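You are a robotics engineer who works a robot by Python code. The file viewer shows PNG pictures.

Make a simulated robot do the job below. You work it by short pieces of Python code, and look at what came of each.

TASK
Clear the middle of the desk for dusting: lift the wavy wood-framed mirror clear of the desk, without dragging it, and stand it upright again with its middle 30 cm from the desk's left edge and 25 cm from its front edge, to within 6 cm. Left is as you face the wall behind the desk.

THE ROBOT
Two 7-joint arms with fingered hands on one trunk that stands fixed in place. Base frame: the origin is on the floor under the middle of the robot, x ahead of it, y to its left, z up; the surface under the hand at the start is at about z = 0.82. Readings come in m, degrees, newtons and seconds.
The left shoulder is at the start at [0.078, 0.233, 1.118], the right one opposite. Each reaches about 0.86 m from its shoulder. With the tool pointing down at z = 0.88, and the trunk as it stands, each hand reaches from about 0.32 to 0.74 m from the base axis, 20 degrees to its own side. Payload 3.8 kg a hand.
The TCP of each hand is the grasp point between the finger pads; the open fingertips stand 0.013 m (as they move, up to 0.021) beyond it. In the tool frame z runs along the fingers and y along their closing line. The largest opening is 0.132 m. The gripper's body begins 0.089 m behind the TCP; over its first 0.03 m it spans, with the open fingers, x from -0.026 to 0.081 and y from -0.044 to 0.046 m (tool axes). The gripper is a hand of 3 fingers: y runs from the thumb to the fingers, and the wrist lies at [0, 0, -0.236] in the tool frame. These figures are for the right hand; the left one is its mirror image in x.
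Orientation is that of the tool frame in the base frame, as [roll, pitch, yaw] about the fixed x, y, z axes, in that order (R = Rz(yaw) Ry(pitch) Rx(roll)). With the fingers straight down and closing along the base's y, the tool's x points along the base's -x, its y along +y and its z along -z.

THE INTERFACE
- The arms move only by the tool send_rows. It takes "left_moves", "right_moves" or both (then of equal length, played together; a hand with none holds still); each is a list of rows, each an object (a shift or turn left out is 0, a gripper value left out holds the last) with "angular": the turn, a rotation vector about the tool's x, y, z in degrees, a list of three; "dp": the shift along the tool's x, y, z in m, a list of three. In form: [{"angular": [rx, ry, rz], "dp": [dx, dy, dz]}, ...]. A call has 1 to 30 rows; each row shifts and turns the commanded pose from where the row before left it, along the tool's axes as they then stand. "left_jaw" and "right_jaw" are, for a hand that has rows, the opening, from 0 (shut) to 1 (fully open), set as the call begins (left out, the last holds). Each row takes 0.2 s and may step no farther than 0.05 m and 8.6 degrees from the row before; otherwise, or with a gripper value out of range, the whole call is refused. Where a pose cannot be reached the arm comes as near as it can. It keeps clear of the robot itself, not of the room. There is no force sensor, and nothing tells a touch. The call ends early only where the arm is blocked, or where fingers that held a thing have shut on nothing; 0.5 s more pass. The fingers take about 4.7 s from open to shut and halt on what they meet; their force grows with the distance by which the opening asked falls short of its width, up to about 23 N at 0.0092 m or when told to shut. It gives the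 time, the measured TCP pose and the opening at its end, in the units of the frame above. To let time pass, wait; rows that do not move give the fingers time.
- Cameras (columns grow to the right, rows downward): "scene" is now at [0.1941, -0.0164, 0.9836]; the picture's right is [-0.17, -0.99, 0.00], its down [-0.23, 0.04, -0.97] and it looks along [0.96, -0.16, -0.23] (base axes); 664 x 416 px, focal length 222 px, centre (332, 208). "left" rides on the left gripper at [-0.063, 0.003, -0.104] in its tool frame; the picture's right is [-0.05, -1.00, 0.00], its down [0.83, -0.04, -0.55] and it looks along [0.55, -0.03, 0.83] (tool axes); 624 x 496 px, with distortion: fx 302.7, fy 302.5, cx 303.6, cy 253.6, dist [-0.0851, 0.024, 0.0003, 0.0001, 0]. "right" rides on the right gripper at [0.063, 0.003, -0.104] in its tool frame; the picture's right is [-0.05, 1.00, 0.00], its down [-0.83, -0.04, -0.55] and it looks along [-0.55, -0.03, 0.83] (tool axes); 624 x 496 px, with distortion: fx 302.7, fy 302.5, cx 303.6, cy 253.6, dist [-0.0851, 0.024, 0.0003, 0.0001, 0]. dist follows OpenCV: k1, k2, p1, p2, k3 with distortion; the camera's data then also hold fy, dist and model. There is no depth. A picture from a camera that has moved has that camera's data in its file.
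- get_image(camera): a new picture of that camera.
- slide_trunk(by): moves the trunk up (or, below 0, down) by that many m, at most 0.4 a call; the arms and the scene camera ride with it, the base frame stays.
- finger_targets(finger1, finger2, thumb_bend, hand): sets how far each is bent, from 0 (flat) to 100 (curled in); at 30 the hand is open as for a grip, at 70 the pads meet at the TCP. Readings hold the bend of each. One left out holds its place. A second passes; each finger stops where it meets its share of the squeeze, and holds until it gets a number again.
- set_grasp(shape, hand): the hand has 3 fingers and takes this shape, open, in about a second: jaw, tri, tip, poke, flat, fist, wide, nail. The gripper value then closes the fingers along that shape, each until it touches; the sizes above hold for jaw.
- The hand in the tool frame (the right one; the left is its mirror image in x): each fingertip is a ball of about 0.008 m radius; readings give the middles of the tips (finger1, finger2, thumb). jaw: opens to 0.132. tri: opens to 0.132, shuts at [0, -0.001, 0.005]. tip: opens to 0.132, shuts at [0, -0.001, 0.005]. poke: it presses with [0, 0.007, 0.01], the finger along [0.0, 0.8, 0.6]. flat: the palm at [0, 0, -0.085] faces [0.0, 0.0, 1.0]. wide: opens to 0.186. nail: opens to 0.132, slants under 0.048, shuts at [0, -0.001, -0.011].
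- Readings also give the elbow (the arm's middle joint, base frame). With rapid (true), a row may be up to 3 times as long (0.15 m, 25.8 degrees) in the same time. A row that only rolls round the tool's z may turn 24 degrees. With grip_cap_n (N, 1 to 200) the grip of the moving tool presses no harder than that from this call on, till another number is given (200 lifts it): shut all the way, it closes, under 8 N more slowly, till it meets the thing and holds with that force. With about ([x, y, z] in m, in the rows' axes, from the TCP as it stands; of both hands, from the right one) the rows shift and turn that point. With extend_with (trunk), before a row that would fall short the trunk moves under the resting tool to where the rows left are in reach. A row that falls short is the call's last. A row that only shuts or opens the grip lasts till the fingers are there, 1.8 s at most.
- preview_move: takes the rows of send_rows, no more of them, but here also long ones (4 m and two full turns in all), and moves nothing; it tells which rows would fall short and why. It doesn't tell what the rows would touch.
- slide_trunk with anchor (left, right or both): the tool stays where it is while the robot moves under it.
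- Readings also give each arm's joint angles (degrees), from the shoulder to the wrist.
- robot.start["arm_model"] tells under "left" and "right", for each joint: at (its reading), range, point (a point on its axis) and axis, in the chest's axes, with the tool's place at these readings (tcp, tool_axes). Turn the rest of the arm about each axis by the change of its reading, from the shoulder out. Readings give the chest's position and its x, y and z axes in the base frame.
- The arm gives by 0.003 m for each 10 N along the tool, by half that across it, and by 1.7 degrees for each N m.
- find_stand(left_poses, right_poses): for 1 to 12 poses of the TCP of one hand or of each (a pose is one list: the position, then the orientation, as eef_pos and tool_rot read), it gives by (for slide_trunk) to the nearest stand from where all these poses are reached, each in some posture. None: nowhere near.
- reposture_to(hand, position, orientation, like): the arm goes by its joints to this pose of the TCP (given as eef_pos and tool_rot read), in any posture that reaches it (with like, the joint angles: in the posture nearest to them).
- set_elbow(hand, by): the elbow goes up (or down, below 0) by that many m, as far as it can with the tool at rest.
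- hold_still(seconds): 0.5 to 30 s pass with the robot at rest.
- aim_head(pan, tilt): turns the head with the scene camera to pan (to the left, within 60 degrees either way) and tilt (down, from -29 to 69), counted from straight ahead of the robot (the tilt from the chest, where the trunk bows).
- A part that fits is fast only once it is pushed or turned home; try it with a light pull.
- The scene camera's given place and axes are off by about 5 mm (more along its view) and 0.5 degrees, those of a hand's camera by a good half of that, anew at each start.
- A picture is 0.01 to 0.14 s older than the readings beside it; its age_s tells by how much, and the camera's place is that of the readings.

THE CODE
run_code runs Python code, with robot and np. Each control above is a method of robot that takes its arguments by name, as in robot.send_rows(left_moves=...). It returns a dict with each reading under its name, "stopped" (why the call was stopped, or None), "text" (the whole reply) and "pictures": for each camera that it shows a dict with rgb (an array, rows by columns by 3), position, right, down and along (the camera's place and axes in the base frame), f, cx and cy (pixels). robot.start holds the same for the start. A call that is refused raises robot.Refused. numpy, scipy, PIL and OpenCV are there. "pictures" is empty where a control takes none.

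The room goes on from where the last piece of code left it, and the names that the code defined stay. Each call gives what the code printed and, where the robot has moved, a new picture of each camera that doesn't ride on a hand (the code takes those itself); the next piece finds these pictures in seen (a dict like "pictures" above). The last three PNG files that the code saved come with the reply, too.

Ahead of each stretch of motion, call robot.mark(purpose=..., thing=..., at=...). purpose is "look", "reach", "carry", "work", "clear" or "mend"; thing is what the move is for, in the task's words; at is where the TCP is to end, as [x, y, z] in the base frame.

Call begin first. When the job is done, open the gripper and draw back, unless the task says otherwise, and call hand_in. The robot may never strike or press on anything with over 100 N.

Request:
begin()

```text
The code runs in /workdir/runs/start0.
clock: 0.0
left_eef_pos: [0.4392, 0.0298, 1.0493]
left_tool_rot: [180.0, -0.1, -179.8]
left_width: 0.1319
left_shape: jaw
left_bend: [30.0, 30.0, 30.0]
left_fingertips: [[-0.0124, 0.0739, 0.0051], [0.0115, 0.0734, 0.0052], [0.0009, -0.0749, 0.0037]]
left_joint angles: [136.4, 50.5, -81.6, 99.5, -62.9, 91.3, -11.2]
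left_elbow: [0.3544, 0.3163, 1.266]
right_eef_pos: [0.361, -0.3503, 1.1466]
right_tool_rot: [-180.0, 0.1, 179.9]
right_width: 0.1318
right_shape: jaw
right_bend: [30.0, 30.0, 30.0]
right_fingertips: [[0.012, 0.074, 0.0049], [-0.0129, 0.0735, 0.0043], [-0.0001, -0.0745, 0.0037]]
right_joint angles: [32.4, 131.5, 16.8, 103.4, -44.5, 100.5, 120.6]
right_elbow: [0.1038, -0.4809, 1.3072]
trunk travel left (down, up): [-0.4, 0.081]
chest position: [0.0331, -0.0006, 1.102]
chest axes: [[0.9152, 0.0, -0.4031], [0.0, 1.0, 0.0], [0.4031, 0.0, 0.9152]]
head pan, tilt: [-9.7, 13.6]
at 0 s; pictures: scene
```

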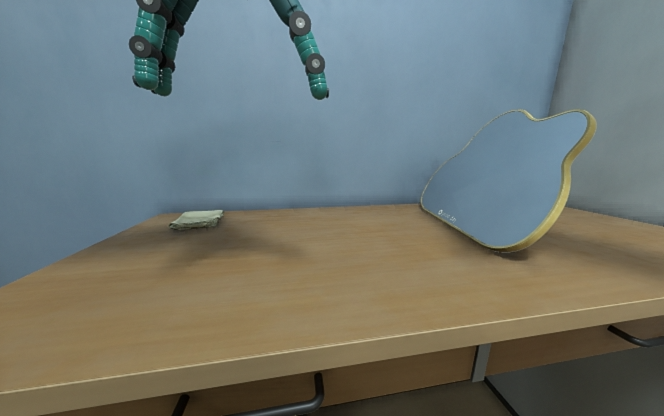

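```python
from PIL import Image
import json
print(robot.start.keys())
print(robot.start['arm_model'])
def save(p,name,scale=1):
    im=Image.fromarray(np.asarray(p['rgb']).astype(np.uint8))
    if scale!=1: im=im.resize((int(im.width*scale),int(im.height*scale)),Image.LANCZOS)
    im.save(name)
pics={}
for c in ['scene','left','right']:
    r=robot.get_image(camera=c)
    p=r['pictures'][c]
    pics[c+'0']=p
    print(c,{k:v for k,v in p.items() if k!='rgb'})
    save(p,c+'0.png',2)
```

```text
dict_keys(['stopped', 'text', 'clock', 'left_eef_pos', 'left_tool_rot', 'left_width', 'left_shape', 'left_bend', 'left_fingertips', 'left_joint angles', 'left_elbow', 'right_eef_pos', 'right_tool_rot', 'right_width', 'right_shape', 'right_bend', 'right_fingertips', 'right_joint angles', 'right_elbow', 'trunk travel left (down, up)', 'chest position', 'chest axes', 'head pan, tilt', 'pictures', 'arm_model'])
{'left': {'at': [136.42, 50.46, -81.65, 99.53, -62.89, 91.34, -11.24], 'range': [[-66.0, 170.0], [-23.0, 147.0], [-147.0, 147.0], [2.0, 144.0], [-164.0, 164.0], [-115.0, 115.0], [-172.0, 172.0]], 'point': [[0.02, 0.1739, 0.0], [0.0341, 0.2325, 0.0336], [0.0898, 0.2659, 0.1053], [0.2278, 0.3161, 0.2791], [0.2621, 0.2282, 0.3115], [0.2965, 0.0298, 0.3319], [0.3187, 0.0298, 0.2816]], 'axis': [[0.0, -0.9553, -0.2955], [-0.7245, -0.2037, 0.6585], [-0.5763, -0.3451, -0.7408], [0.7717, 0.0684, -0.6323], [-0.1697, 0.9803, -0.101], [0.8972, 0.1961, 0.3956], [-0.4036, 0.0005, 0.915]], 'slides': [False, False, False, False, False, False, False], 'tcp': [0.3918, 0.0297, 0.1157], 'tool_axes': [[-0.915, -0.0011, -0.4036], [-0.0008, 1.0, -0.0009], [0.4036, -0.0005, -0.915]]}, 'right': {'at': [32.38, 131.46, 16.76, 103.43, -44.55, 100.51, 120.6], 'range': [[-66.0, 170.0], [-23.0, 147.0], [-147.0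, 147.0], [2.0, 144.0], [-164.0, 164.0], [-115.0, 115.0], [-172.0, 172.0]], 'point': [[0.02, -0.1739, 0.0], [0.0309, -0.242, 0.003], [0.0096, -0.3163, 0.0612], [-0.0203, -0.4799, 0.2165], [0.0447, -0.4521, 0.2869], [0.1865, -0.351, 0.3899], [0.2087, -0.351, 0.3396]], 'axis': [[0.0, -0.9553, 0.2955], [-0.8445, -0.1583, -0.5117], [-0.2202, -0.7683, 0.601], [-0.711, 0.5482, 0.4404], [0.7007, 0.4999, 0.5091], [-0.4654, 0.8611, -0.205], [0.4039, 0.0006, -0.9148]], 'slides': [False, False, False, False, False, False, False], 'tcp': [0.282, -0.3509, 0.1737], 'tool_axes': [[-0.9148, 0.0006, -0.4039], [0.0004, 1.0, 0.0008], [0.4039, 0.0006, -0.9148]]}}
scene {'position': array([ 0.1941, -0.0164,  0.9836]), 'right': array([-0.1688, -0.9856,  0.    ]), 'down': array([-0.2313,  0.0396, -0.9721]), 'along': array([ 0.9581, -0.1641, -0.2347]), 'f': 222.5, 'cx': 332.0, 'cy': 208.0, 'age_s': 0.047}
left {'position': array([0.5002, 0.0331, 1.1544]), 'right': array([ 0.0545, -0.9985,  0.001 ]), 'down': array([-0.8307, -0.0448,  0.5549]), 'along': array([-0.554 , -0.0311, -0.832 ]), 'f': 302.7, 'cx': 303.6, 'cy': 253.6, 'fy': 302.5, 'dist': array([-0.0851,  0.024 ,  0.0003,  0.0001,  0.    ]), 'model': 'radial', 'age_s': 0.032}
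right {'position': array([ 0.2995, -0.3463,  1.2508]), 'right': array([ 0.0532,  0.9986, -0.    ]), 'down': array([ 0.8304, -0.0441,  0.5554]), 'along': array([ 0.5547, -0.0295, -0.8316]), 'f': 302.7, 'cx': 303.6, 'cy': 253.6, 'fy': 302.5, 'dist': array([-0.0851,  0.024 ,  0.0003,  0.0001,  0.    ]), 'model': 'radial', 'age_s': 0.017}
at 0 s; pictures: scene0.png, left0.png, right0.png
```

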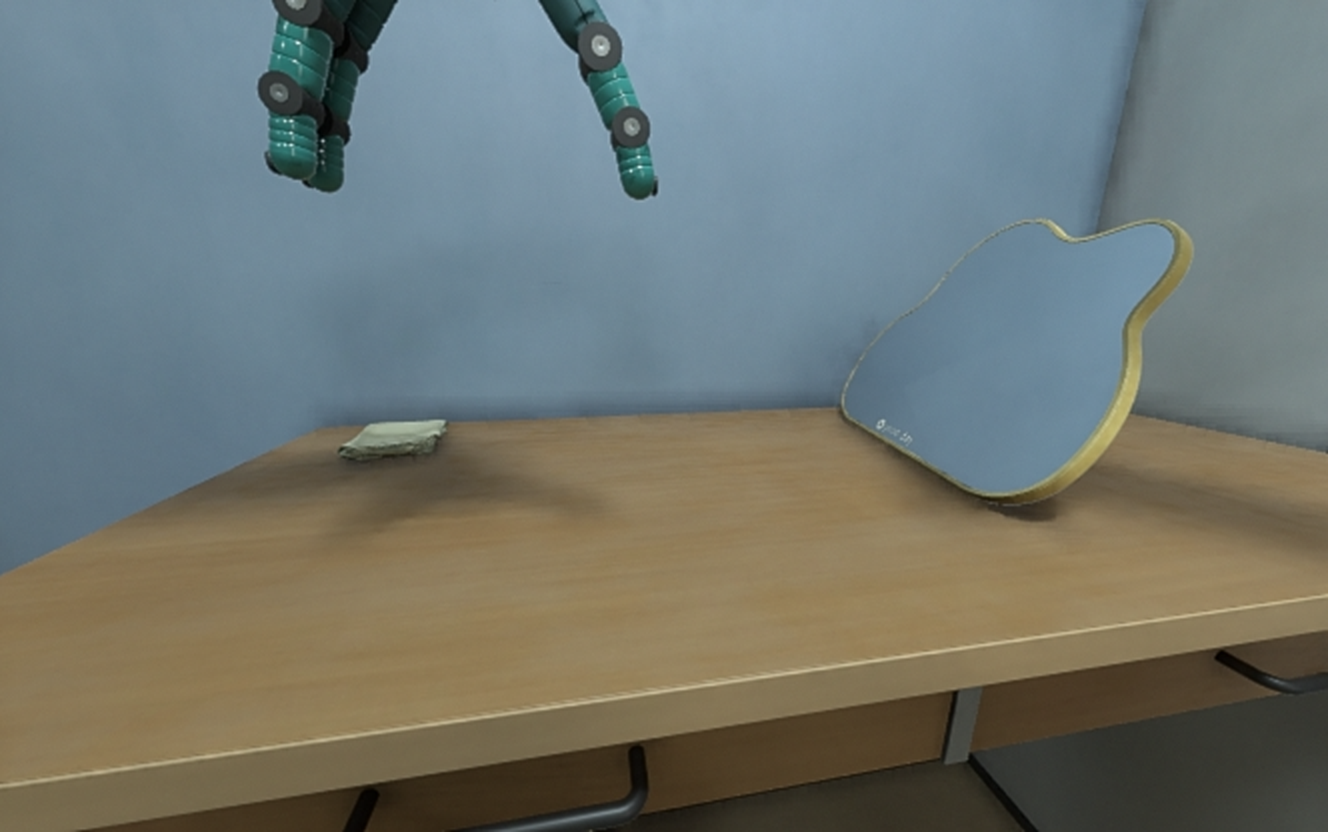

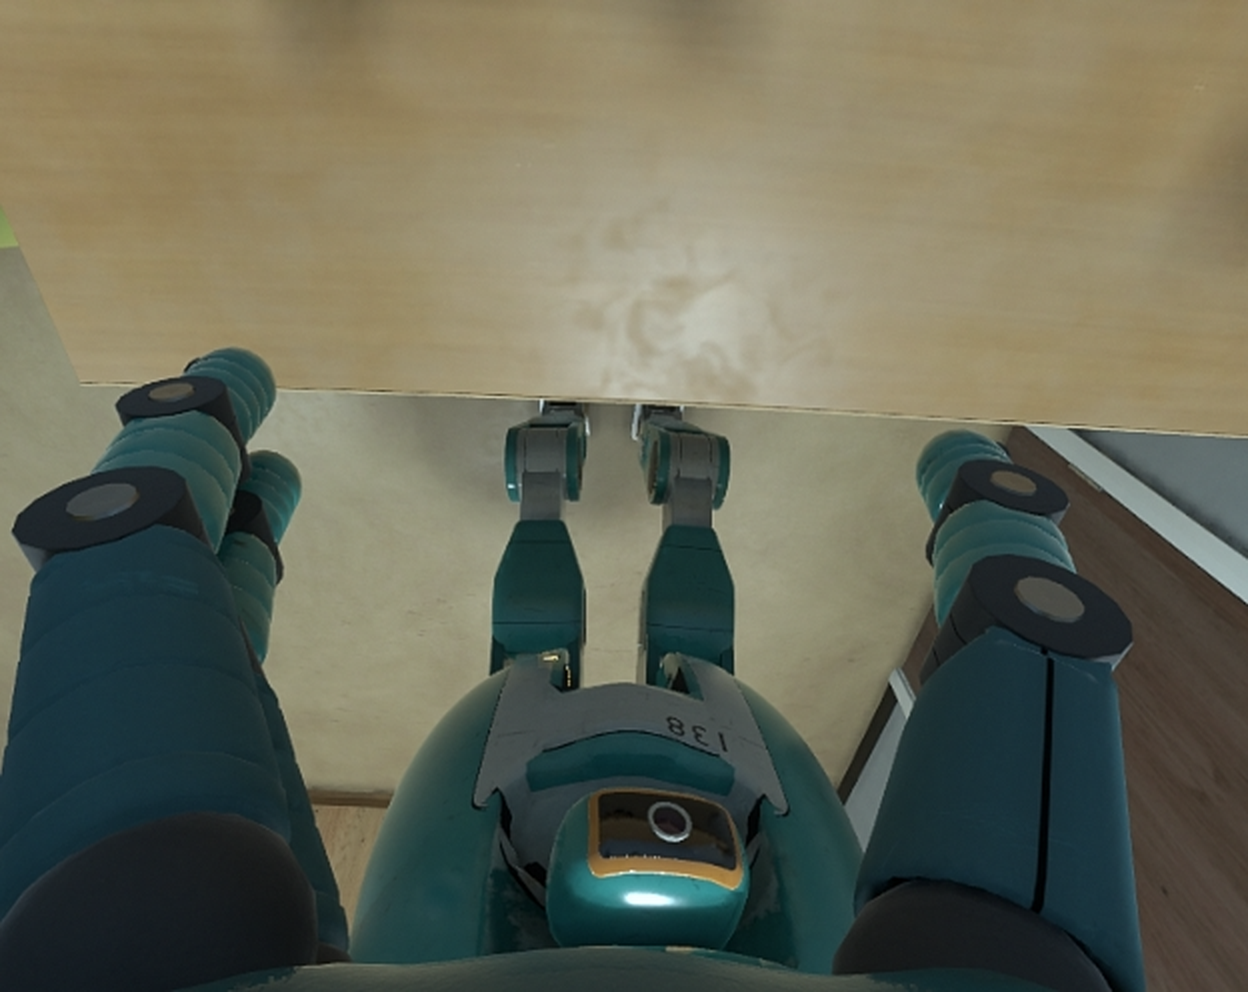

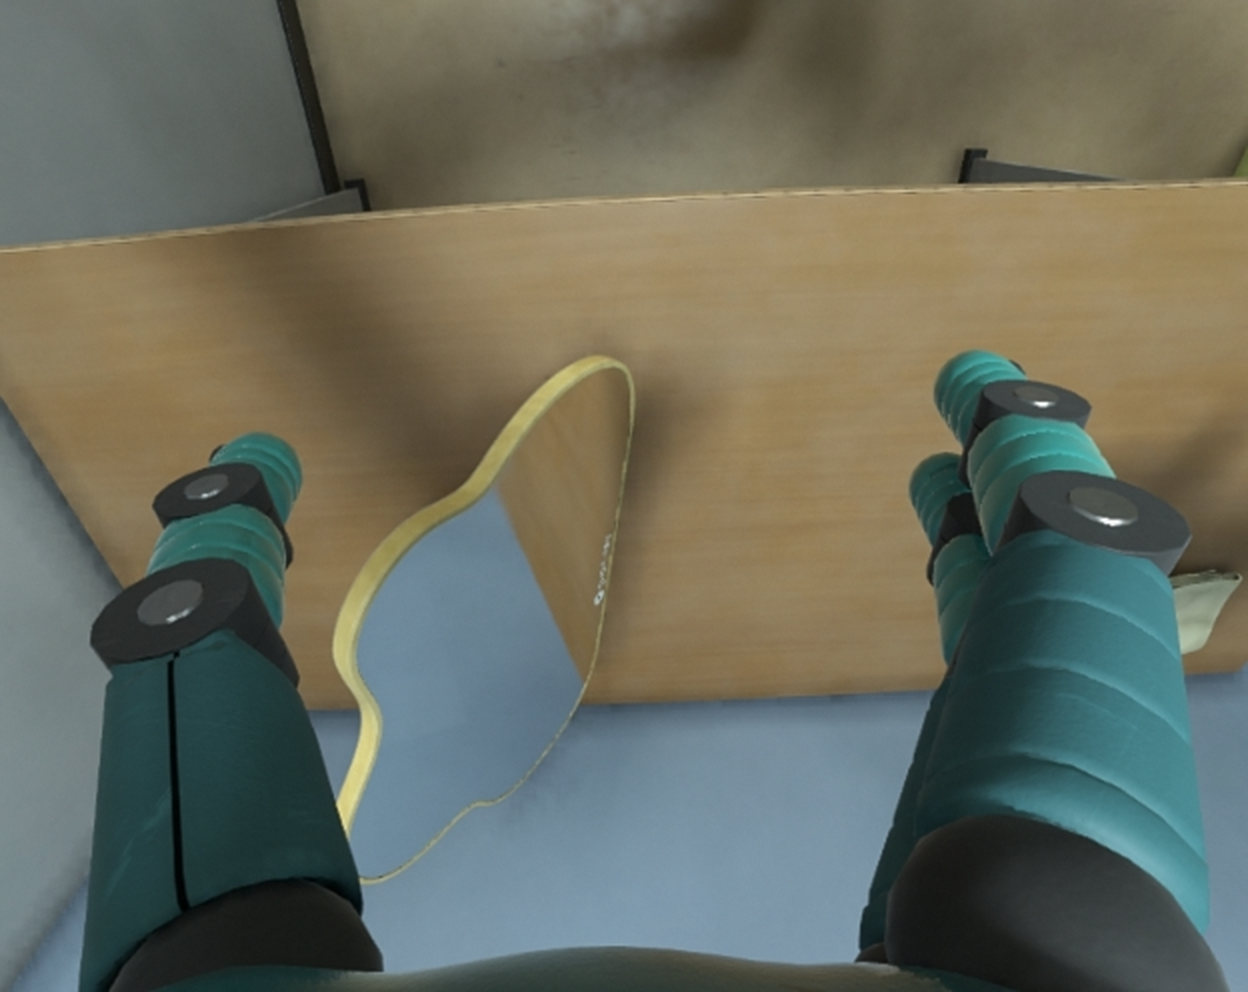

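```python
import cv2
from scipy.spatial.transform import Rotation as Rot
def ray(p,u,v):
    if 'dist' in p:
        K=np.array([[p['f'],0,p['cx']],[0,p['fy'],p['cy']],[0,0,1]])
        xy=cv2.undistortPointsIter(np.array([[[u,v]]],float),K,np.array(p['dist']),None,None,(cv2.TERM_CRITERIA_COUNT|cv2.TERM_CRITERIA_EPS,100,1e-9))[0,0]
    else:
        xy=[(u-p['cx'])/p['f'],(v-p['cy'])/p['f']]
    d=xy[0]*np.array(p['right'])+xy[1]*np.array(p['down'])+np.array(p['along'])
    return np.array(p['position']),d/np.linalg.norm(d)
def onz(p,u,v,z=0.82):
    o,d=ray(p,u,v); return o+d*(z-o[2])/d[2]
def proj(p,X):
    X=np.atleast_2d(X)-np.array(p['position'])
    c=np.stack([X@p['right'],X@p['down'],X@p['along']],1)
    x=c[:,0]/c[:,2];y=c[:,1]/c[:,2]
    if 'dist' in p:
        k1,k2,p1,p2,k3=p['dist'];r2=x*x+y*y;s=1+k1*r2+k2*r2*r2+k3*r2**3
        x,y=x*s+2*p1*x*y+p2*(r2+2*x*x),y*s+p1*(r2+2*y*y)+2*p2*x*y
        return np.stack([x*p['f']+p['cx'],y*p['fy']+p['cy']],1)
    return np.stack([x*p['f']+p['cx'],y*p['f']+p['cy']],1)
def tri(obs):
    A=np.zeros((3,3));b=np.zeros(3);rs=[]
    for p,u,v in obs:
        o,d=ray(p,u,v);M=np.eye(3)-np.outer(d,d);A+=M;b+=M@o;rs.append((o,M))
    X=np.linalg.solve(A,b)
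    return X,[round(float(np.linalg.norm(M@(X-o))),4) for o,M in rs]
def crop(p,box,name,scale=4):
    im=Image.fromarray(np.asarray(p['rgb']).astype(np.uint8)).crop(box)
    im=im.resize((im.width*scale,im.height*scale),Image.BICUBIC); im.save(name)
np.set_printoptions(precision=4,suppress=True)
S,L,Rr=pics['scene0'],pics['left0'],pics['right0']
for z in [0.81,0.82,0.83]:
    print('z',z)
    print('scene front',[onz(S,u/2,v/2,z) for u,v in [(0,785),(660,690),(1326,596)]])
    print('scene left',[onz(S,u/2,v/2,z) for u,v in [(0,575),(318,428)]])
    print('scene back',[onz(S,u/2,v/2,z) for u,v in [(318,428),(830,407)]])
    print('scene right',[onz(S,u/2,v/2,z) for u,v in [(1140,415),(1326,453)]])
    print('left front',[onz(L,u/2,v/2,z) for u,v in [(80,383),(620,401),(1246,435)]])
    print('left left',[onz(L,u/2,v/2,z) for u,v in [(80,383),(0,205)]])
    print('right front',[onz(Rr,u/2,v/2,z) for u,v in [(0,251),(620,199),(1246,181)]])
    print('right back',[onz(Rr,u/2,v/2,z) for u,v in [(320,711),(620,704),(1240,672)]])
    print('right right',[onz(Rr,u/2,v/2,z) for u,v in [(0,398),(120,585)]])
crop(S,(400,90,620,280),'a.png',5)
crop(Rr,(150,160,340,460),'b.png',4)
```

```text
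z 0.81
scene front [array([0.3639, 0.207 , 0.81  ]), array([ 0.3644, -0.0437,  0.81  ]), array([ 0.3637, -0.4627,  0.81  ])]
scene left [array([0.5303, 0.3775, 0.81  ]), array([0.9148, 0.385 , 0.81  ])]
scene back [array([0.9148, 0.385 , 0.81  ]), array([ 0.9205, -0.4463,  0.81  ])]
scene right [array([ 0.775 , -0.9261,  0.81  ]), array([ 0.5725, -0.9116,  0.81  ])]
left front [array([0.3474, 0.3585, 0.81  ]), array([0.3496, 0.0167, 0.81  ]), array([ 0.3532, -0.4089,  0.81  ])]
left left [array([0.3474, 0.3585, 0.81  ]), array([0.4501, 0.3598, 0.81  ])]
right front [array([ 0.3473, -0.7886,  0.81  ]), array([ 0.348 , -0.3404,  0.81  ]), array([0.3494, 0.0867, 0.81  ])]
right back [array([ 0.8623, -0.713 ,  0.81  ]), array([ 0.8618, -0.3617,  0.81  ]), array([0.8645, 0.3657, 0.81  ])]
right right [array([ 0.4573, -0.8604,  0.81  ]), array([ 0.6618, -0.8597,  0.81  ])]
z 0.82
scene front [array([0.3541, 0.1941, 0.82  ]), array([ 0.3545, -0.0421,  0.82  ]), array([ 0.3539, -0.437 ,  0.82  ])]
scene left [array([0.511 , 0.3548, 0.82  ]), array([0.8732, 0.3619, 0.82  ])]
scene back [array([0.8732, 0.3619, 0.82  ]), array([ 0.8787, -0.4216,  0.82  ])]
scene right [array([ 0.7416, -0.8737,  0.82  ]), array([ 0.5507, -0.86  ,  0.82  ])]
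left front [array([0.3519, 0.3491, 0.82  ]), array([0.3539, 0.0171, 0.82  ]), array([ 0.3574, -0.3961,  0.82  ])]
left left [array([0.3519, 0.3491, 0.82  ]), array([0.4516, 0.3503, 0.82  ])]
right front [array([ 0.3463, -0.7785,  0.82  ]), array([ 0.3469, -0.3405,  0.82  ]), array([0.3483, 0.0769, 0.82  ])]
right back [array([ 0.8495, -0.7047,  0.82  ]), array([ 0.849 , -0.3613,  0.82  ]), array([0.8517, 0.3496, 0.82  ])]
right right [array([ 0.4538, -0.8487,  0.82  ]), array([ 0.6536, -0.8481,  0.82  ])]
z 0.83
scene front [array([0.3444, 0.1813, 0.83  ]), array([ 0.3447, -0.0405,  0.83  ]), array([ 0.3442, -0.4113,  0.83  ])]
scene left [array([0.4916, 0.3321, 0.83  ]), array([0.8317, 0.3388, 0.83  ])]
scene back [array([0.8317, 0.3388, 0.83  ]), array([ 0.8368, -0.3968,  0.83  ])]
scene right [array([ 0.7081, -0.8213,  0.83  ]), array([ 0.5289, -0.8084,  0.83  ])]
left front [array([0.3563, 0.3396, 0.83  ]), array([0.3583, 0.0176, 0.83  ]), array([ 0.3617, -0.3833,  0.83  ])]
left left [array([0.3563, 0.3396, 0.83  ]), array([0.453 , 0.3408, 0.83  ])]
right front [array([ 0.3452, -0.7685,  0.83  ]), array([ 0.3458, -0.3407,  0.83  ]), array([0.3471, 0.0671, 0.83  ])]
right back [array([ 0.8367, -0.6963,  0.83  ]), array([ 0.8363, -0.361 ,  0.83  ]), array([0.8389, 0.3334, 0.83  ])]
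right right [array([ 0.4502, -0.837 ,  0.83  ]), array([ 0.6454, -0.8364,  0.83  ])]
at 0 s; pictures: a.png, b.png
```

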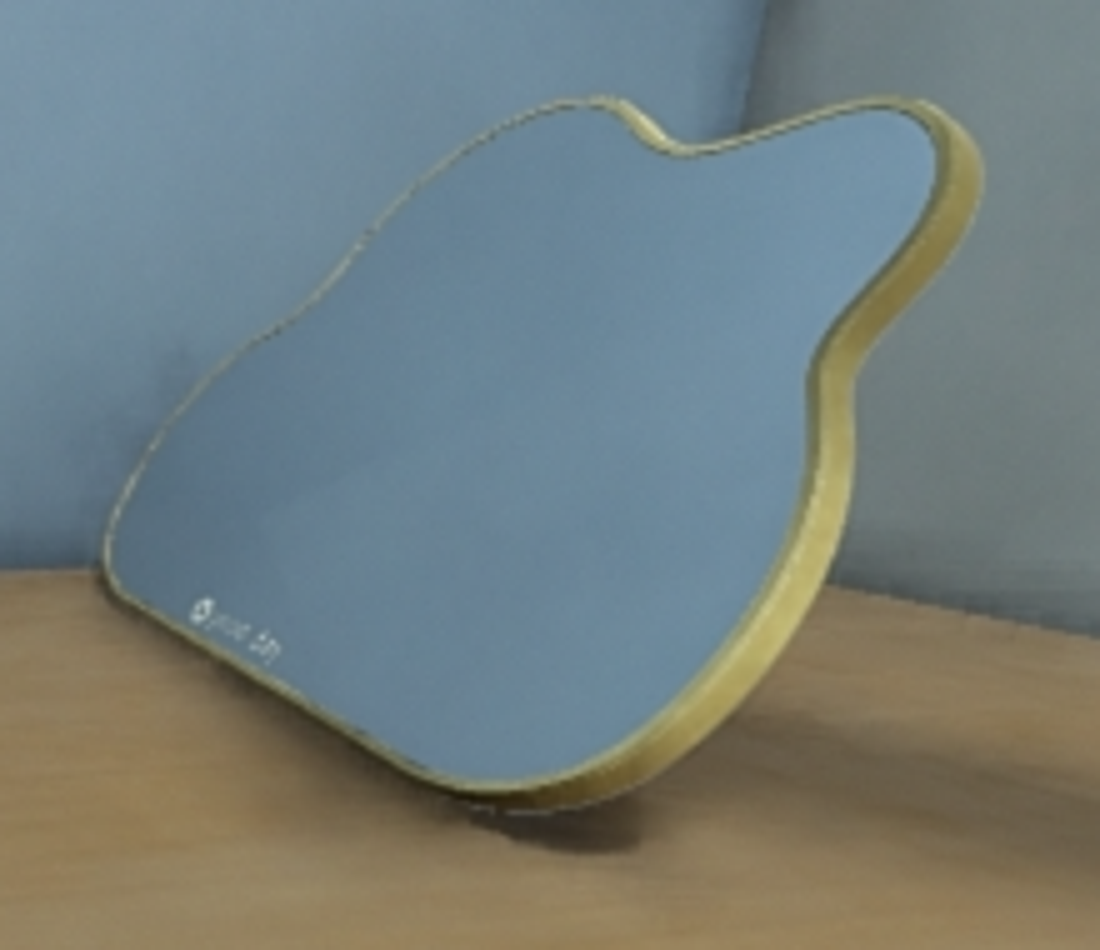

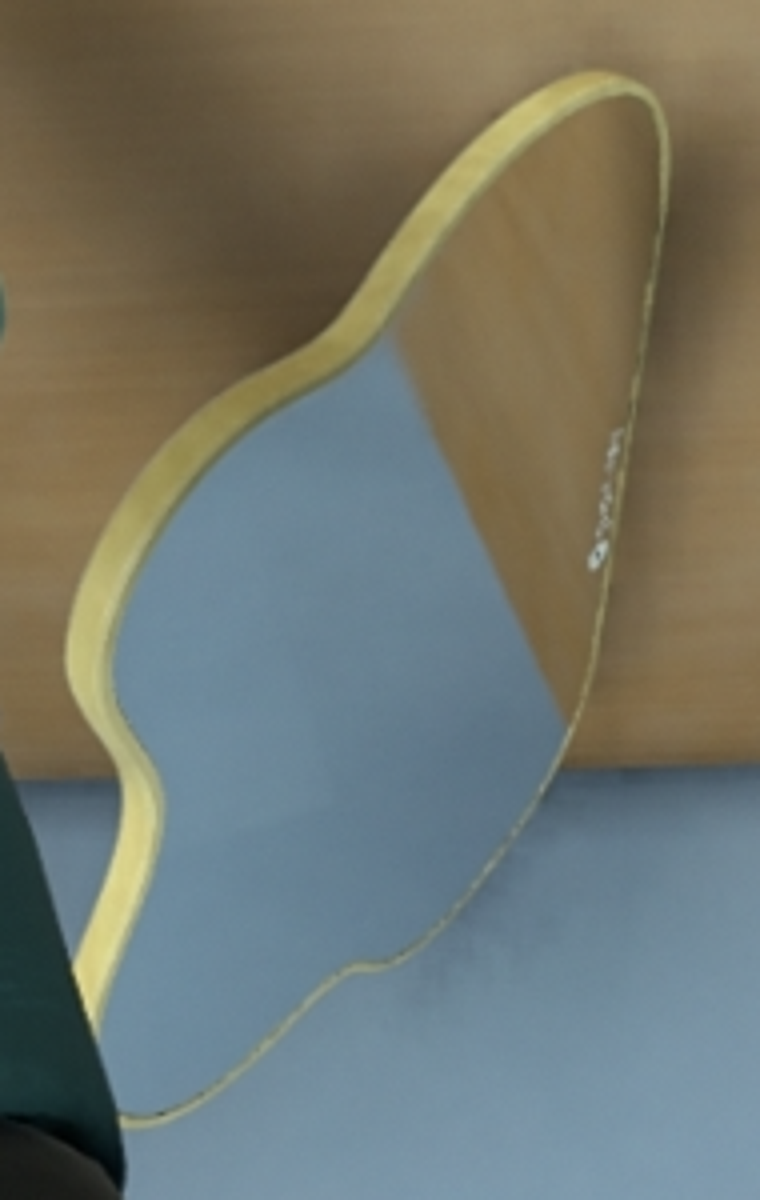

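```python
from scipy.optimize import least_squares
from scipy.interpolate import splprep,splev
from scipy.spatial import cKDTree
ca=np.array([(105,560),(112,520),(135,475),(165,425),(215,372),(255,342),(290,322),(330,280),(365,237),(410,190),(460,152),(520,120),(570,103),(605,103),(630,125),(655,147),(685,155),(740,143),(800,123),(860,106),(900,106),(930,125),(942,160),(935,200),(905,245),(865,290),(830,335),(815,375),(815,430),(808,500),(785,560),(745,630),(700,685),(650,730),(590,765),(530,785),(480,790),(430,775),(350,730),(250,672),(170,625),(120,595)])/5+[400,90]-0.5
cb=np.array([(668,150),(660,110),(640,90),(610,90),(570,108),(520,150),(470,205),(430,260),(395,310),(370,345),(330,375),(280,402),(230,440),(180,500),(140,560),(118,615),(110,670),(120,715),(145,755),(162,800),(158,850),(135,920),(110,990),(97,1040),(125,1120),(160,1118),(210,1092),(260,1050),(310,1000),(350,970),(390,965),(430,935),(480,878),(530,812),(570,735),(592,670),(612,560),(632,420),(650,290),(665,200)])/4+[150,160]-0.5
tck,_=splprep(np.vstack([ca,ca[:1]]).T,s=0,per=1); cad=np.array(splev(np.linspace(0,1,1500),tck)).T
Da=np.array([ray(S,*q)[1] for q in cad]); oa=np.array(S['position'])
def axes(yaw,lean):
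    a=np.array([np.cos(yaw),np.sin(yaw),0]); h=np.array([-np.sin(yaw),np.cos(yaw),0])
    n=h*np.cos(lean)+np.array([0,0,1])*np.sin(lean); up=-h*np.sin(lean)+np.array([0,0,1])*np.cos(lean)
    return a,up,n
def pts(x):
    a,up,n=axes(x[0],x[1]); P0=np.array([0.6,x[2],0.82])
    return oa+Da*(((P0-oa)@n)/(Da@n))[:,None]
def res(x):
    uv=proj(Rr,pts(x)); return cKDTree(uv).query(cb)[0]
best=min([least_squares(res,[y,l,-0.34]) for y in (-0.2,-0.1,0) for l in (0.2,0.35,0.5)],key=lambda r:r.cost)
x=best.x;print(np.degrees(x[:2]),x[2],np.sqrt(2*best.cost/len(cb)))
P=pts(x);a,up,n=axes(*x[:2]);P0=np.array([0.6,x[2],0.82])
print(P.min(0),P.max(0))
uv=np.stack([(P-P0)@a,(P-P0)@up],1);print(uv.min(0),uv.max(0))
import matplotlib
matplotlib.use('Agg')
import matplotlib.pyplot as plt
fig,ax=plt.subplots(1,2,figsize=(16,8));ax[0].plot(uv[:,0],uv[:,1]);ax[0].axis('equal');ax[0].grid()
ax[1].imshow(Rr['rgb']);q=proj(Rr,P);ax[1].plot(q[:,0],q[:,1],'r',lw=0.7);ax[1].set_xlim(120,380);ax[1].set_ylim(470,150)
fig.savefig('fit.png')
```

```text
[-8.5568 32.013 ] -0.34509144180965184 3.85289121064142
[ 0.4427 -0.5233  0.8317] [ 0.8322 -0.3371  1.0824]
[-0.1523  0.0138] [0.2443 0.3095]
Traceback (most recent call last):
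  File "code3", line 23, in <module>
    import matplotlib
ModuleNotFoundError: No module named 'matplotlib'
at 0 s; pictures: none, as the robot has not moved
```

```python
from PIL import ImageDraw
def overlay(p,curves,name,box=None,scale=3):
    im=Image.fromarray(np.asarray(p['rgb']).astype(np.uint8))
    if box is None: box=(0,0,im.width,im.height)
    im=im.crop(box); im=im.resize((im.width*scale,im.height*scale),Image.BICUBIC)
    d=ImageDraw.Draw(im)
    for C,col in curves:
        q=(proj(p,C)+0.5-np.array(box[:2]))*scale
        if len(q)==1: d.ellipse([q[0,0]-3,q[0,1]-3,q[0,0]+3,q[0,1]+3],outline=col)
        else: d.line([tuple(t) for t in q],fill=col,width=1)
    im.save(name)
rs=[least_squares(res,[y,l,y0]) for y in (-0.3,-0.2,-0.1,0) for l in (0.2,0.35,0.5) for y0 in (-0.3,-0.33,-0.36)]
for r in sorted(rs,key=lambda r:r.cost)[:8]: print(np.degrees(r.x[:2]),r.x[2],np.sqrt(2*r.cost/len(cb)))
overlay(Rr,[(P,'red')],'b.png',(130,150,360,470),3)
print(tri([(S,400+203/5-.5,90+610/5-.5),(Rr,150+598/4-.5,160+555/4-.5)]))
print(tri([(S,400+275/5-.5,90+652/5-.5),(Rr,150+615/4-.5,160+437/4-.5)]))
print(tri([(S,400+675/5-.5,90+155/5-.5),(Rr,150+160/4-.5,160+790/4-.5)]))
print(tri([(S,400+822/5-.5,90+355/5-.5),(Rr,150+365/4-.5,160+350/4-.5)]))
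print(tri([(S,400+290/5-.5,90+322/5-.5),(Rr,150+350/4-.5,160+970/4-.5)]))
```

```text
[-8.5563 32.0132] -0.3450907435824038 3.8528910751968333
[-8.5562 32.0133] -0.34509003609943534 3.852891076398512
[-8.5562 32.0135] -0.345089634333965 3.8528910938112246
[-8.5561 32.0135] -0.34508920273388727 3.852891109321059
[-8.5564 32.0129] -0.3450919426505349 3.8528911298029693
[-8.5565 32.0129] -0.3450918904183992 3.8528911409015167
[-8.5562 32.0129] -0.34509227484262034 3.8528911418187355
[-8.5566 32.0135] -0.3450896137306696 3.85289116876067
(array([ 0.6708, -0.3717,  0.8443]), [0.0041, 0.0041])
(array([ 0.6059, -0.3608,  0.8427]), [0.0037, 0.0037])
(array([ 0.5748, -0.4834,  1.0441]), [0.0066, 0.0066])
(array([ 0.4739, -0.4232,  0.9738]), [0.0019, 0.0019])
(array([ 0.7717, -0.4792,  0.9824]), [0.004, 0.004])
at 0 s; pictures: b.png
```

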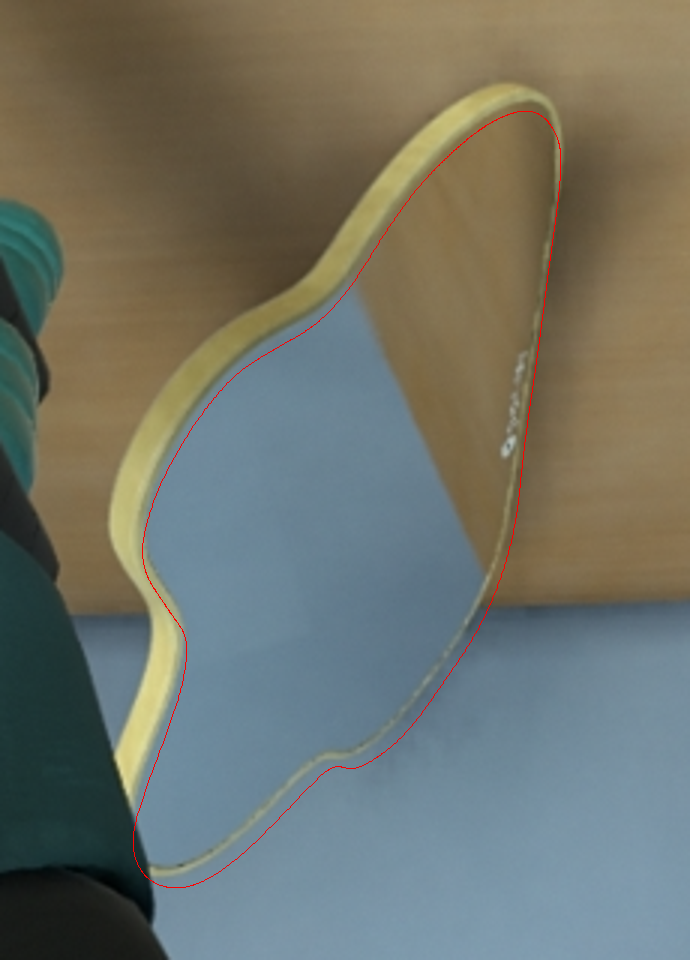

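```python
from scipy.ndimage import map_coordinates, gaussian_filter
def edge_pts(p,A,B,n=12,w=4,Z=0.82):
    img=gaussian_filter(np.asarray(p['rgb']).astype(float),(0.7,0.7,0))
    A3,B3=onz(p,*A,Z),onz(p,*B,Z); out=[]
    for t in np.linspace(0.03,0.97,n):
        X=A3+(B3-A3)*t;q=proj(p,X)[0];q2=proj(p,X+(B3-A3)*0.01)[0]
        tt=(q2-q)/np.linalg.norm(q2-q);nn=np.array([-tt[1],tt[0]])
        s=np.arange(-w,w+.01,0.25);prof=0
        for k in (-2,-1,0,1,2):
            Q=q+k*tt+s[:,None]*nn
            prof=prof+np.stack([map_coordinates(img[...,c],[Q[:,1],Q[:,0]],order=1,mode='nearest') for c in range(3)],1)
        g=np.linalg.norm(np.gradient(prof,axis=0),axis=1);g=gaussian_filter(g,2)
        out.append(q+s[g.argmax()]*nn)
    return np.array(out)
h=lambda u,v:(u/2-.25,v/2-.25)
E=[('S','f',np.array([h(0,785),h(330,738),h(660,690),h(1000,642),h(1326,596)])),
('S','l',edge_pts(S,h(0,575),h(318,428),6)),('S','b',edge_pts(S,h(460,422),h(830,407),6)),('S','r',edge_pts(S,h(1145,416),h(1326,453),4)),
('L','f',edge_pts(L,h(290,388),h(1246,435),6,2)),('L','l',edge_pts(L,h(78,380),h(3,212),4)),
('R','f',edge_pts(Rr,h(5,251),h(1240,181),8,2)),('R','b',edge_pts(Rr,h(600,704),h(910,690),5)),('R','b',edge_pts(Rr,h(315,711),h(350,711),2)),('R','r',edge_pts(Rr,h(5,405),h(115,580),4))]
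def adj(p,d):
    q=dict(p);R=Rot.from_rotvec(d[3:]).as_matrix()
    q['position']=np.array(p['position'])+d[0]*np.array(p['right'])+d[1]*np.array(p['down'])+d[2]*np.array(p['along'])
    for k in('right','down','along'): q[k]=R@np.array(p[k])
    return q
def rays(p,uv):
    uv=np.asarray(uv,float)
    if 'dist' in p:
        K=np.array([[p['f'],0,p['cx']],[0,p['fy'],p['cy']],[0,0,1]])
        xy=cv2.undistortPointsIter(uv[:,None,:],K,np.array(p['dist']),None,None,(3,100,1e-9))[:,0]
    else: xy=(uv-[p['cx'],p['cy']])/p['f']
    D=xy[:,:1]*p['right']+xy[:,1:]*p['down']+p['along']
    return D/np.linalg.norm(D,axis=1)[:,None]
def curve_dist(uv,q):
    i=cKDTree(uv).query(q)[1];t=uv[(i+1)%len(uv)]-uv[i-1];t/=np.linalg.norm(t,axis=1)[:,None]+1e-12
    d=q-uv[i];return d[:,0]*t[:,1]-d[:,1]*t[:,0]
def model(x):
    C={'S':adj(S,x[0:6]),'L':adj(L,x[6:12]),'R':adj(Rr,x[12:18])}
    a,up,n=axes(x[18],x[19]);P0=np.array([0.6,x[20],0.82])
    D=rays(C['S'],cad);o=C['S']['position'];P=o+D*(((P0-o)@n)/(D@n))[:,None]
    return C,P
def res2(x):
    C,P=model(x);r=[curve_dist(proj(C['R'],P),cb)/1.0]
    xf,xb,yl,yr,z,yw=x[21:27];Rz=Rot.from_rotvec([0,0,yw]).as_matrix()
    for c,e,uv in E:
        A,d={'f':([xf,0,z],[0,1,0]),'b':([xb,0,z],[0,1,0]),'l':([0,yl,z],[1,0,0]),'r':([0,yr,z],[1,0,0])}[e]
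        N=np.cross(Rz@A-C[c]['position'],Rz@d);N/=np.linalg.norm(N)
        r.append(rays(C[c],uv)@N*C[c]['f']/0.7)
    sg=np.array([.004,.004,.008,.007,.007,.007]);r+= [x[0:6]/sg,x[6:12]/sg/.55,x[12:18]/sg/.55,[(z-.82)/.004]]
    return np.concatenate(r)
x0=np.r_[np.zeros(18),best.x,.35,.85,.35,-.85,.82,0]
r=least_squares(res2,x0,x_scale=0.01,diff_step=None);X=r.x
print(X[:6],X[6:12],X[12:18],np.degrees(X[18:20]),X[20],X[21:],np.sqrt(np.mean(r.fun[:len(cb)]**2)),r.cost)
C,P=model(X);a,up,n=axes(*X[18:20]);P0=np.array([0.6,X[20],0.82])
uv=np.stack([(P-P0)@a,(P-P0)@up],1);print(P.min(0),P.max(0),uv.min(0),uv.max(0))
overlay(C['R'],[(P,'red')],'b.png',(130,150,360,470),3)
im=Image.new('RGB',(1000,800),'white');d=ImageDraw.Draw(im)
f=lambda q:(q[0]*2000+420,750-q[1]*2000)
for g in np.arange(-.2,.31,.05):
    d.line([f((g,0)),f((g,.35))],fill='#ccc');d.text(f((g,0)),'%.2f'%g,fill='black')
for g in np.arange(0,.36,.05):
    d.line([f((-.2,g)),f((.3,g))],fill='#ccc');d.text(f((-.2,g)),'%.2f'%g,fill='black')
d.line([f(q) for q in uv],fill='red');im.save('fit.png')
M=cv2.moments(uv.astype(np.float32));cu,cv_=M['m10']/M['m00'],M['m01']/M['m00'];print('area',M['m00'],'centroid',cu,cv_,P0+cu*a+cv_*up)
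```

```text
[-0.0012  0.0033  0.0006 -0.001   0.0053 -0.002 ] [ 0.0005  0.0013  0.0028 -0.002   0.0018 -0.0023] [ 0.0002  0.0019 -0.0001 -0.0017 -0.0063  0.0016] [-9.6051 32.1362] -0.34983801517212954 [ 0.3501  0.8568  0.3468 -0.8525  0.8193  0.001 ] 0.5492185940908718 16.40513804498012
[ 0.4415 -0.5293  0.8246] [ 0.8403 -0.3366  1.0783] [-0.1538  0.0054] [0.2537 0.305 ]
area 0.0938331696752642 centroid 0.0500773334887789 0.1363713618806621 [ 0.6373 -0.4297  0.9355]
at 0 s; pictures: b.png, fit.png
```

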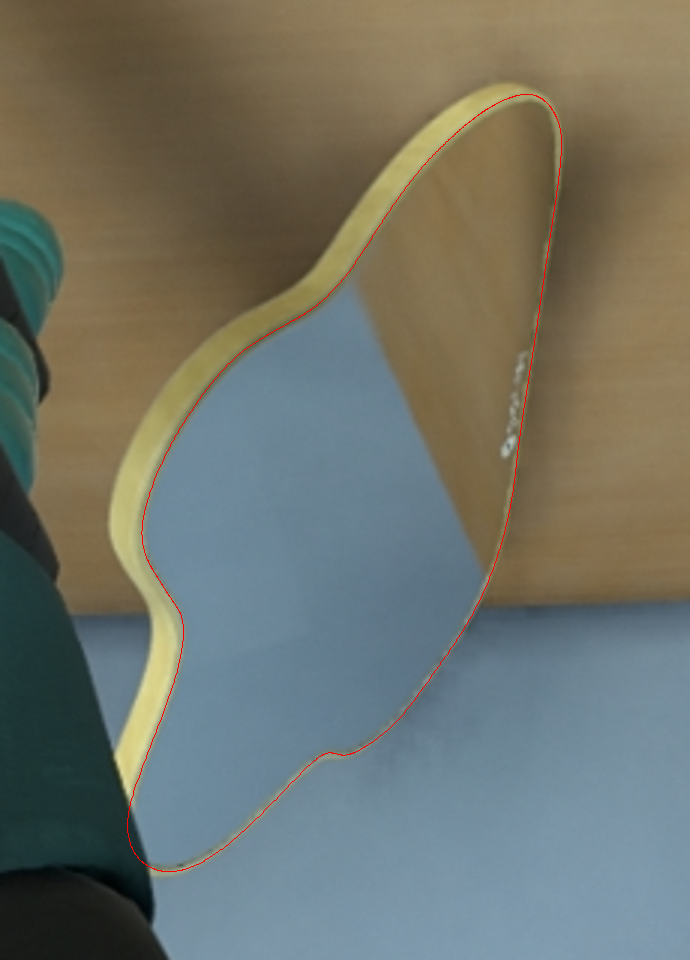

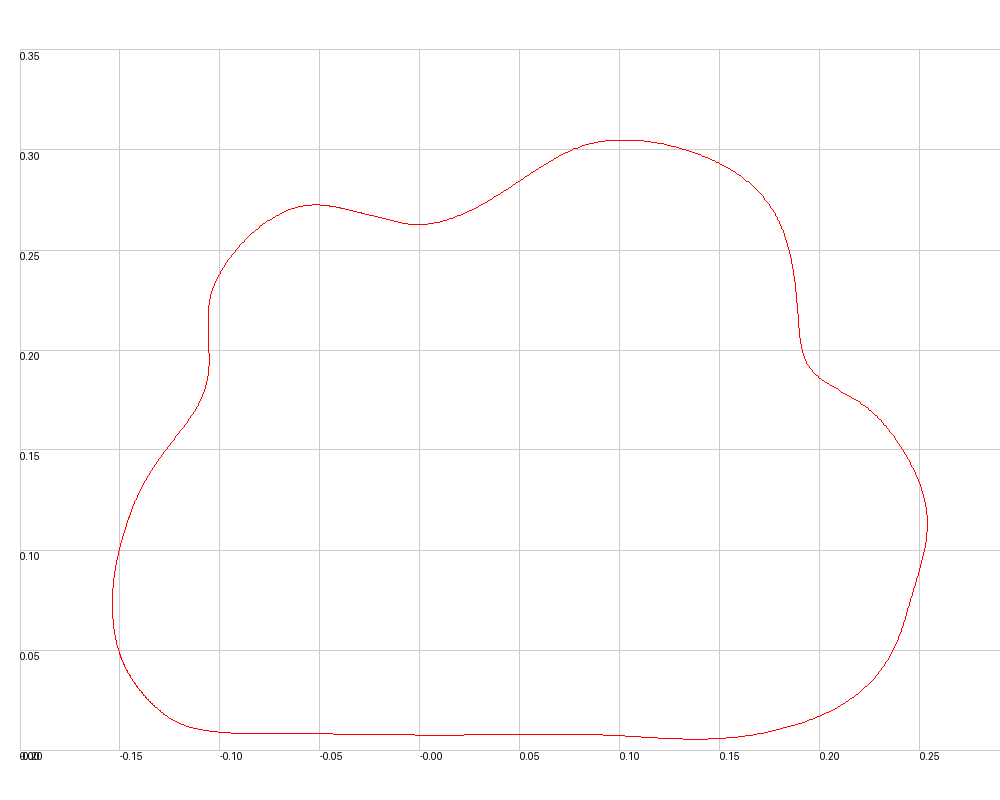

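```python
from scipy.spatial.transform import Slerp
print('cloth',[onz(C['S'],u/2,v/2) for u,v in [(340,458),(436,454),(447,432)]])
state=dict(robot.start)
def pose(hand,st=None):
    st=st or state
    return np.array(st[hand+'_eef_pos'],float),Rot.from_euler('xyz',st[hand+'_tool_rot'],degrees=True)
def to_rows(p0,R0,poses):
    rows=[]
    for p,R in poses:
        rows.append({'dp':[float(t) for t in R0.inv().apply(p-p0)],'angular':[float(t) for t in (R0.inv()*R).as_rotvec(degrees=True)]});p0,R0=p,R
    return rows
def ease(N):
    t=np.arange(1,N+1)/N; return 0.5-0.5*np.cos(np.pi*t)
def path(p0,R0,p1,R1,N,via=None):
    sl=Slerp([0,1],Rot.concatenate([R0,R1]));c=(p0+p1)/2 if via is None else np.array(via)
    return [((1-s)**2*p0+2*s*(1-s)*c+s*s*p1,sl(min(s,1))) for s in ease(N)]
def mp(u,v,w): return P0+u*a+v*up+w*n
def gripR(tilt):
    t=np.radians(tilt);z=-up*np.cos(t)+a*np.sin(t);return Rot.from_matrix(np.stack([np.cross(n,z),n,z],1))
def mx(rows): return max(np.linalg.norm(r['dp']) for r in rows),max(np.linalg.norm(r['angular']) for r in rows)
Rg=gripR(10);print(Rg.as_euler('xyz',degrees=True))
W1=mp(-0.07,0.38,-0.02);W2=mp(0.03,0.34,-0.006);G=mp(0.05,0.23,-0.006);print(W1,W2,G)
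pr,Rr0=pose('right');pl,Rl0=pose('left')
piv=mp(0.05,0.007,-0.012)
Rt=Rot.from_rotvec(-a*np.radians(26))
G2=piv+Rt.apply(G-piv);print(G2,Rt.apply(up))
sh=np.array([-0.037,0.485,0])
seq=[(W1,Rg),(W2,Rg),(G,Rg),(G2,Rt*Rg),(G2+[0,0,.05],Rt*Rg),(G2+sh+[0,0,.05],Rt*Rg),(G2+sh,Rt*Rg),(G+sh,Rg)]
LP=np.array([0.36,0.38,1.08])
lseq=[(LP,Rl0)]*len(seq)
r=robot.preview_move(right_moves=to_rows(pr,Rr0,seq),left_moves=to_rows(pl,Rl0,lseq));print(r['text'])
```

```text
cloth [array([0.7043, 0.2522, 0.82  ]), array([0.7015, 0.1542, 0.82  ]), array([0.7944, 0.1685, 0.82  ])]
[147.4674   8.4556 165.0366]
[ 0.4944 -0.5542  1.1311] [ 0.5986 -0.5382  1.1047] [ 0.628  -0.4838  1.0116]
[ 0.644  -0.3895  1.0419] [-0.0178 -0.1054  0.9943]
right hand would fall short: row 2, 3, 4, 5, 6, 7, 8 (row 2: the arm is stretched; short by 0.109 m and 0.0 degrees; another posture of the arm reaches the last pose; with extend_with the robot looks for a place from which the rows are in reach)
left fingertips at the last pose, as now bent (base frame): [[0.372, 0.454, 1.074], [0.348, 0.454, 1.074], [0.36, 0.305, 1.076]]
right fingertips at the last pose, as now bent (base frame): [[0.591, 0.068, 1.045], [0.614, 0.062, 1.048], [0.581, -0.06, 0.968]]
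at 0 s; pictures: scene
```

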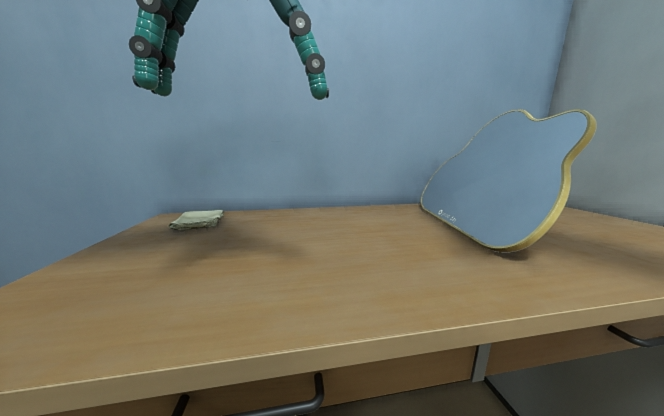

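```python
AM=robot.start['arm_model']
def fk(hand,q,st=None,full=False):
    st=st or state;m=AM[hand];R=np.eye(3);t=np.zeros(3);pts=[]
    for i in range(7):
        p=np.array(m['point'][i]);pts.append(R@p+t)
        Ri=Rot.from_rotvec(np.array(m['axis'][i])*np.radians(q[i]-m['at'][i])).as_matrix()
        t=t+R@(p-Ri@p);R=R@Ri
    Rc=np.array(st['chest axes']).T;pc=np.array(st['chest position'])
    p=Rc@(R@np.array(m['tcp'])+t)+pc;Rt=Rc@R@np.array(m['tool_axes']).T
    if full: return p,Rot.from_matrix(Rt),np.array(pts)@Rc.T+pc
    return p,Rot.from_matrix(Rt)
q0=np.array(state['right_joint angles']);p,R,J=fk('right',q0,full=True);print(p,R.as_euler('xyz',degrees=True));print(J)
def ik(hand,p,R,q0,st=None):
    rg=np.array(AM[hand]['range'])
    def f(q):
        pp,RR=fk(hand,q,st);return np.r_[(pp-p)*100,(RR*R.inv()).as_rotvec()*30,(q-q0)*0.001]
    r=least_squares(f,np.clip(q0,rg[:,0]+1.1,rg[:,1]-1.1),bounds=(rg[:,0]+1,rg[:,1]-1),max_nfev=60)
    return r.x,np.linalg.norm(r.fun[:3])/100
for tilt in (10,20,30,40,50,60):
    Rg=gripR(tilt);z=Rg.as_matrix()[:,2]
    out=[]
    for pp in (G-0.09*z,G):
        q,e=ik('right',pp,Rg,q0);out.append((q.round(0),round(e,3)))
    e=list(Rg.as_euler('xyz',degrees=True))
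    r=robot.find_stand(right_poses=[[float(t) for t in list(G-0.09*z)+e],[float(t) for t in list(G)+e]])
    print(tilt,out,r['text'])
```

```text
[ 0.3612 -0.3512  1.1478] [179.94     0.1074 179.9774]
[[ 0.0514 -0.1745  1.0939]
 [ 0.0626 -0.2426  1.0923]
 [ 0.0665 -0.3169  1.1542]
 [ 0.1017 -0.4803  1.3085]
 [ 0.1895 -0.4525  1.3468]
 [ 0.3607 -0.3514  1.3841]
 [ 0.3608 -0.3514  1.3291]]
10 [(array([117.,  72., -63.,  11., -71., 107.,  78.]), np.float64(0.012)), (array([ 97.,  69., -28.,  27., -90., 103.,  87.]), np.float64(0.0))] by: None
20 [(array([ 85.,  82., -18.,  47., -83., 101.,  97.]), np.float64(0.0)), (array([ 77.,  77., -18.,  54., -82.,  90., 100.]), np.float64(0.0))] by: None
30 [(array([ 56.,  94.,  -6.,  70., -69.,  80., 106.]), np.float64(0.0)), (array([ 62.,  83., -12.,  70., -78.,  75., 107.]), np.float64(0.0))] by: 0.0
40 [(array([ 19.,  95.,  25.,  85., -71.,  63., 112.]), np.float64(0.0)), (array([ 46.,  89.,  -6.,  82., -77.,  57., 114.]), np.float64(0.0))] by: 0.0
50 [(array([ 58., 127., -51., 102., -23.,  22.,  85.]), np.float64(0.0)), (array([ 31.,  93.,   0.,  91., -82.,  40., 123.]), np.float64(0.0))] by: 0.0
60 [(array([   5.,   76.,   41.,  111., -104.,   50.,  134.]), np.float64(0.0)), (array([  25.,   82.,   13.,   99., -108.,   40.,  137.]), np.float64(0.0))] by: 0.0
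at 0 s; pictures: scene
```

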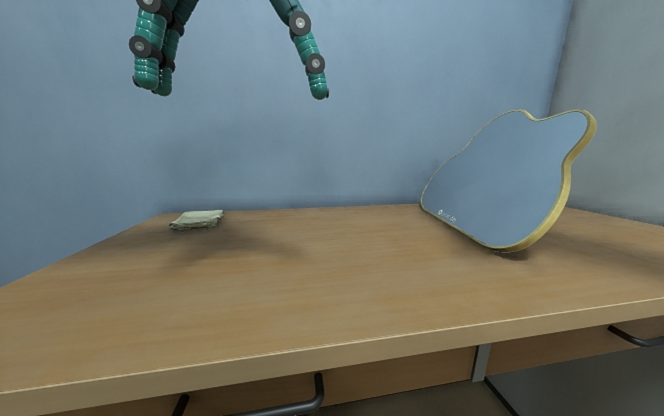

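```python
for tilt,v0 in ((22,.232),(25,.235),(28,.24),(32,.246)):
    Rg=gripR(tilt);z=Rg.as_matrix()[:,2]
    G=mp(0.05,v0,-0.006);W2=G-0.08*z;W1=mp(-0.07,0.35,-0.02)
    G2=piv+Rt.apply(G-piv)
    seq=[(W1,Rg),(W2,Rg),(G,Rg),(G2,Rt*Rg),(G2+[0,0,.05],Rt*Rg),(G2+sh+[0,0,.05],Rt*Rg),(G2+sh,Rt*Rg),(G+sh,Rg),(W2+sh,Rg)]
    lseq=[(LP,Rl0)]*len(seq)
    r=robot.preview_move(right_moves=to_rows(pr,Rr0,seq),left_moves=to_rows(pl,Rl0,lseq));print(tilt,r['text'].split('\n')[0])
```

```text
22 every row is in reach
25 every row is in reach
28 every row is in reach
32 every row is in reach
at 0 s; pictures: scene
```

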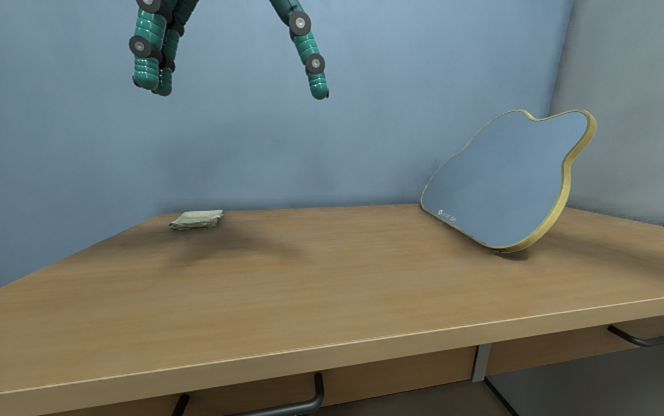

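```python
def upd(r):
    global state
    state={**state,**r};print(r['text']);return r
def shot(c,name,scale=2):
    p=robot.get_image(camera=c)['pictures'][c];pics[name]=p;save(p,name+'.png',scale);return p
fl=lambda v:[float(t) for t in v]
Rg=gripR(24);W1=mp(-0.07,0.35,-0.025);LP=np.array([0.38,0.36,1.07])
rr=to_rows(pr,Rr0,path(pr,Rr0,W1,Rg,13));lr=to_rows(pl,Rl0,path(pl,Rl0,LP,Rl0,13));print(mx(rr),mx(lr))
pv=robot.preview_move(right_moves=rr,left_moves=lr);print(pv['text'])
if pv['text'].startswith('every row'):
    robot.mark(purpose='reach',thing='wavy wood-framed mirror',at=fl(W1))
    upd(robot.send_rows(right_moves=rr,left_moves=lr,right_jaw=0.7))
    shot('right','right1')
```

```text
(np.float64(0.028828581513469512), np.float64(5.118216663082321)) (np.float64(0.04051272969300554), np.float64(0.0))
every row is in reach
left fingertips at the last pose, as now bent (base frame): [[0.392, 0.434, 1.065], [0.368, 0.434, 1.065], [0.38, 0.285, 1.066]]
right fingertips at the last pose, as now bent (base frame): [[0.499, -0.475, 1.134], [0.52, -0.483, 1.143], [0.488, -0.604, 1.06]]
clock: 3.1
left_eef_pos: [0.3794, 0.3589, 1.0689]
left_tool_rot: [-179.9, -0.1, -179.8]
left_width: 0.1319
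left_shape: jaw
left_bend: [30.0, 30.0, 30.0]
left_fingertips: [[-0.0124, 0.0739, 0.0051], [0.0115, 0.0734, 0.0052], [0.0009, -0.0749, 0.0037]]
left_joint angles: [129.2, 105.7, -78.0, 116.4, -63.2, 104.7, -47.6]
left_elbow: [0.1519, 0.5335, 1.219]
right_eef_pos: [0.4968, -0.5434, 1.1052]
right_tool_rot: [145.3, 20.2, 156.9]
right_width: 0.0929
right_shape: jaw
right_bend: [42.0, 42.0, 42.0]
right_fingertips: [[0.0129, 0.0539, 0.0046], [-0.0118, 0.055, 0.0055], [-0.0003, -0.0547, 0.0042]]
right_joint angles: [37.8, 95.1, 21.5, 68.4, -68.6, 96.0, 104.1]
right_elbow: [0.1448, -0.5504, 1.1302]
left joints allow a turn about the tool's z of: [120.0, -220.0]
right joints allow a turn about the tool's z of: [70.0, -270.0]
trunk travel left (down, up): [-0.4, 0.081]
chest position: [0.0331, -0.0006, 1.1015]
chest axes: [[0.9148, 0.0, -0.404], [0.0, 1.0, 0.0], [0.404, 0.0, 0.9148]]
head pan, tilt: [-9.7, 13.6]
at 3 s; pictures: scene, right1.png
```

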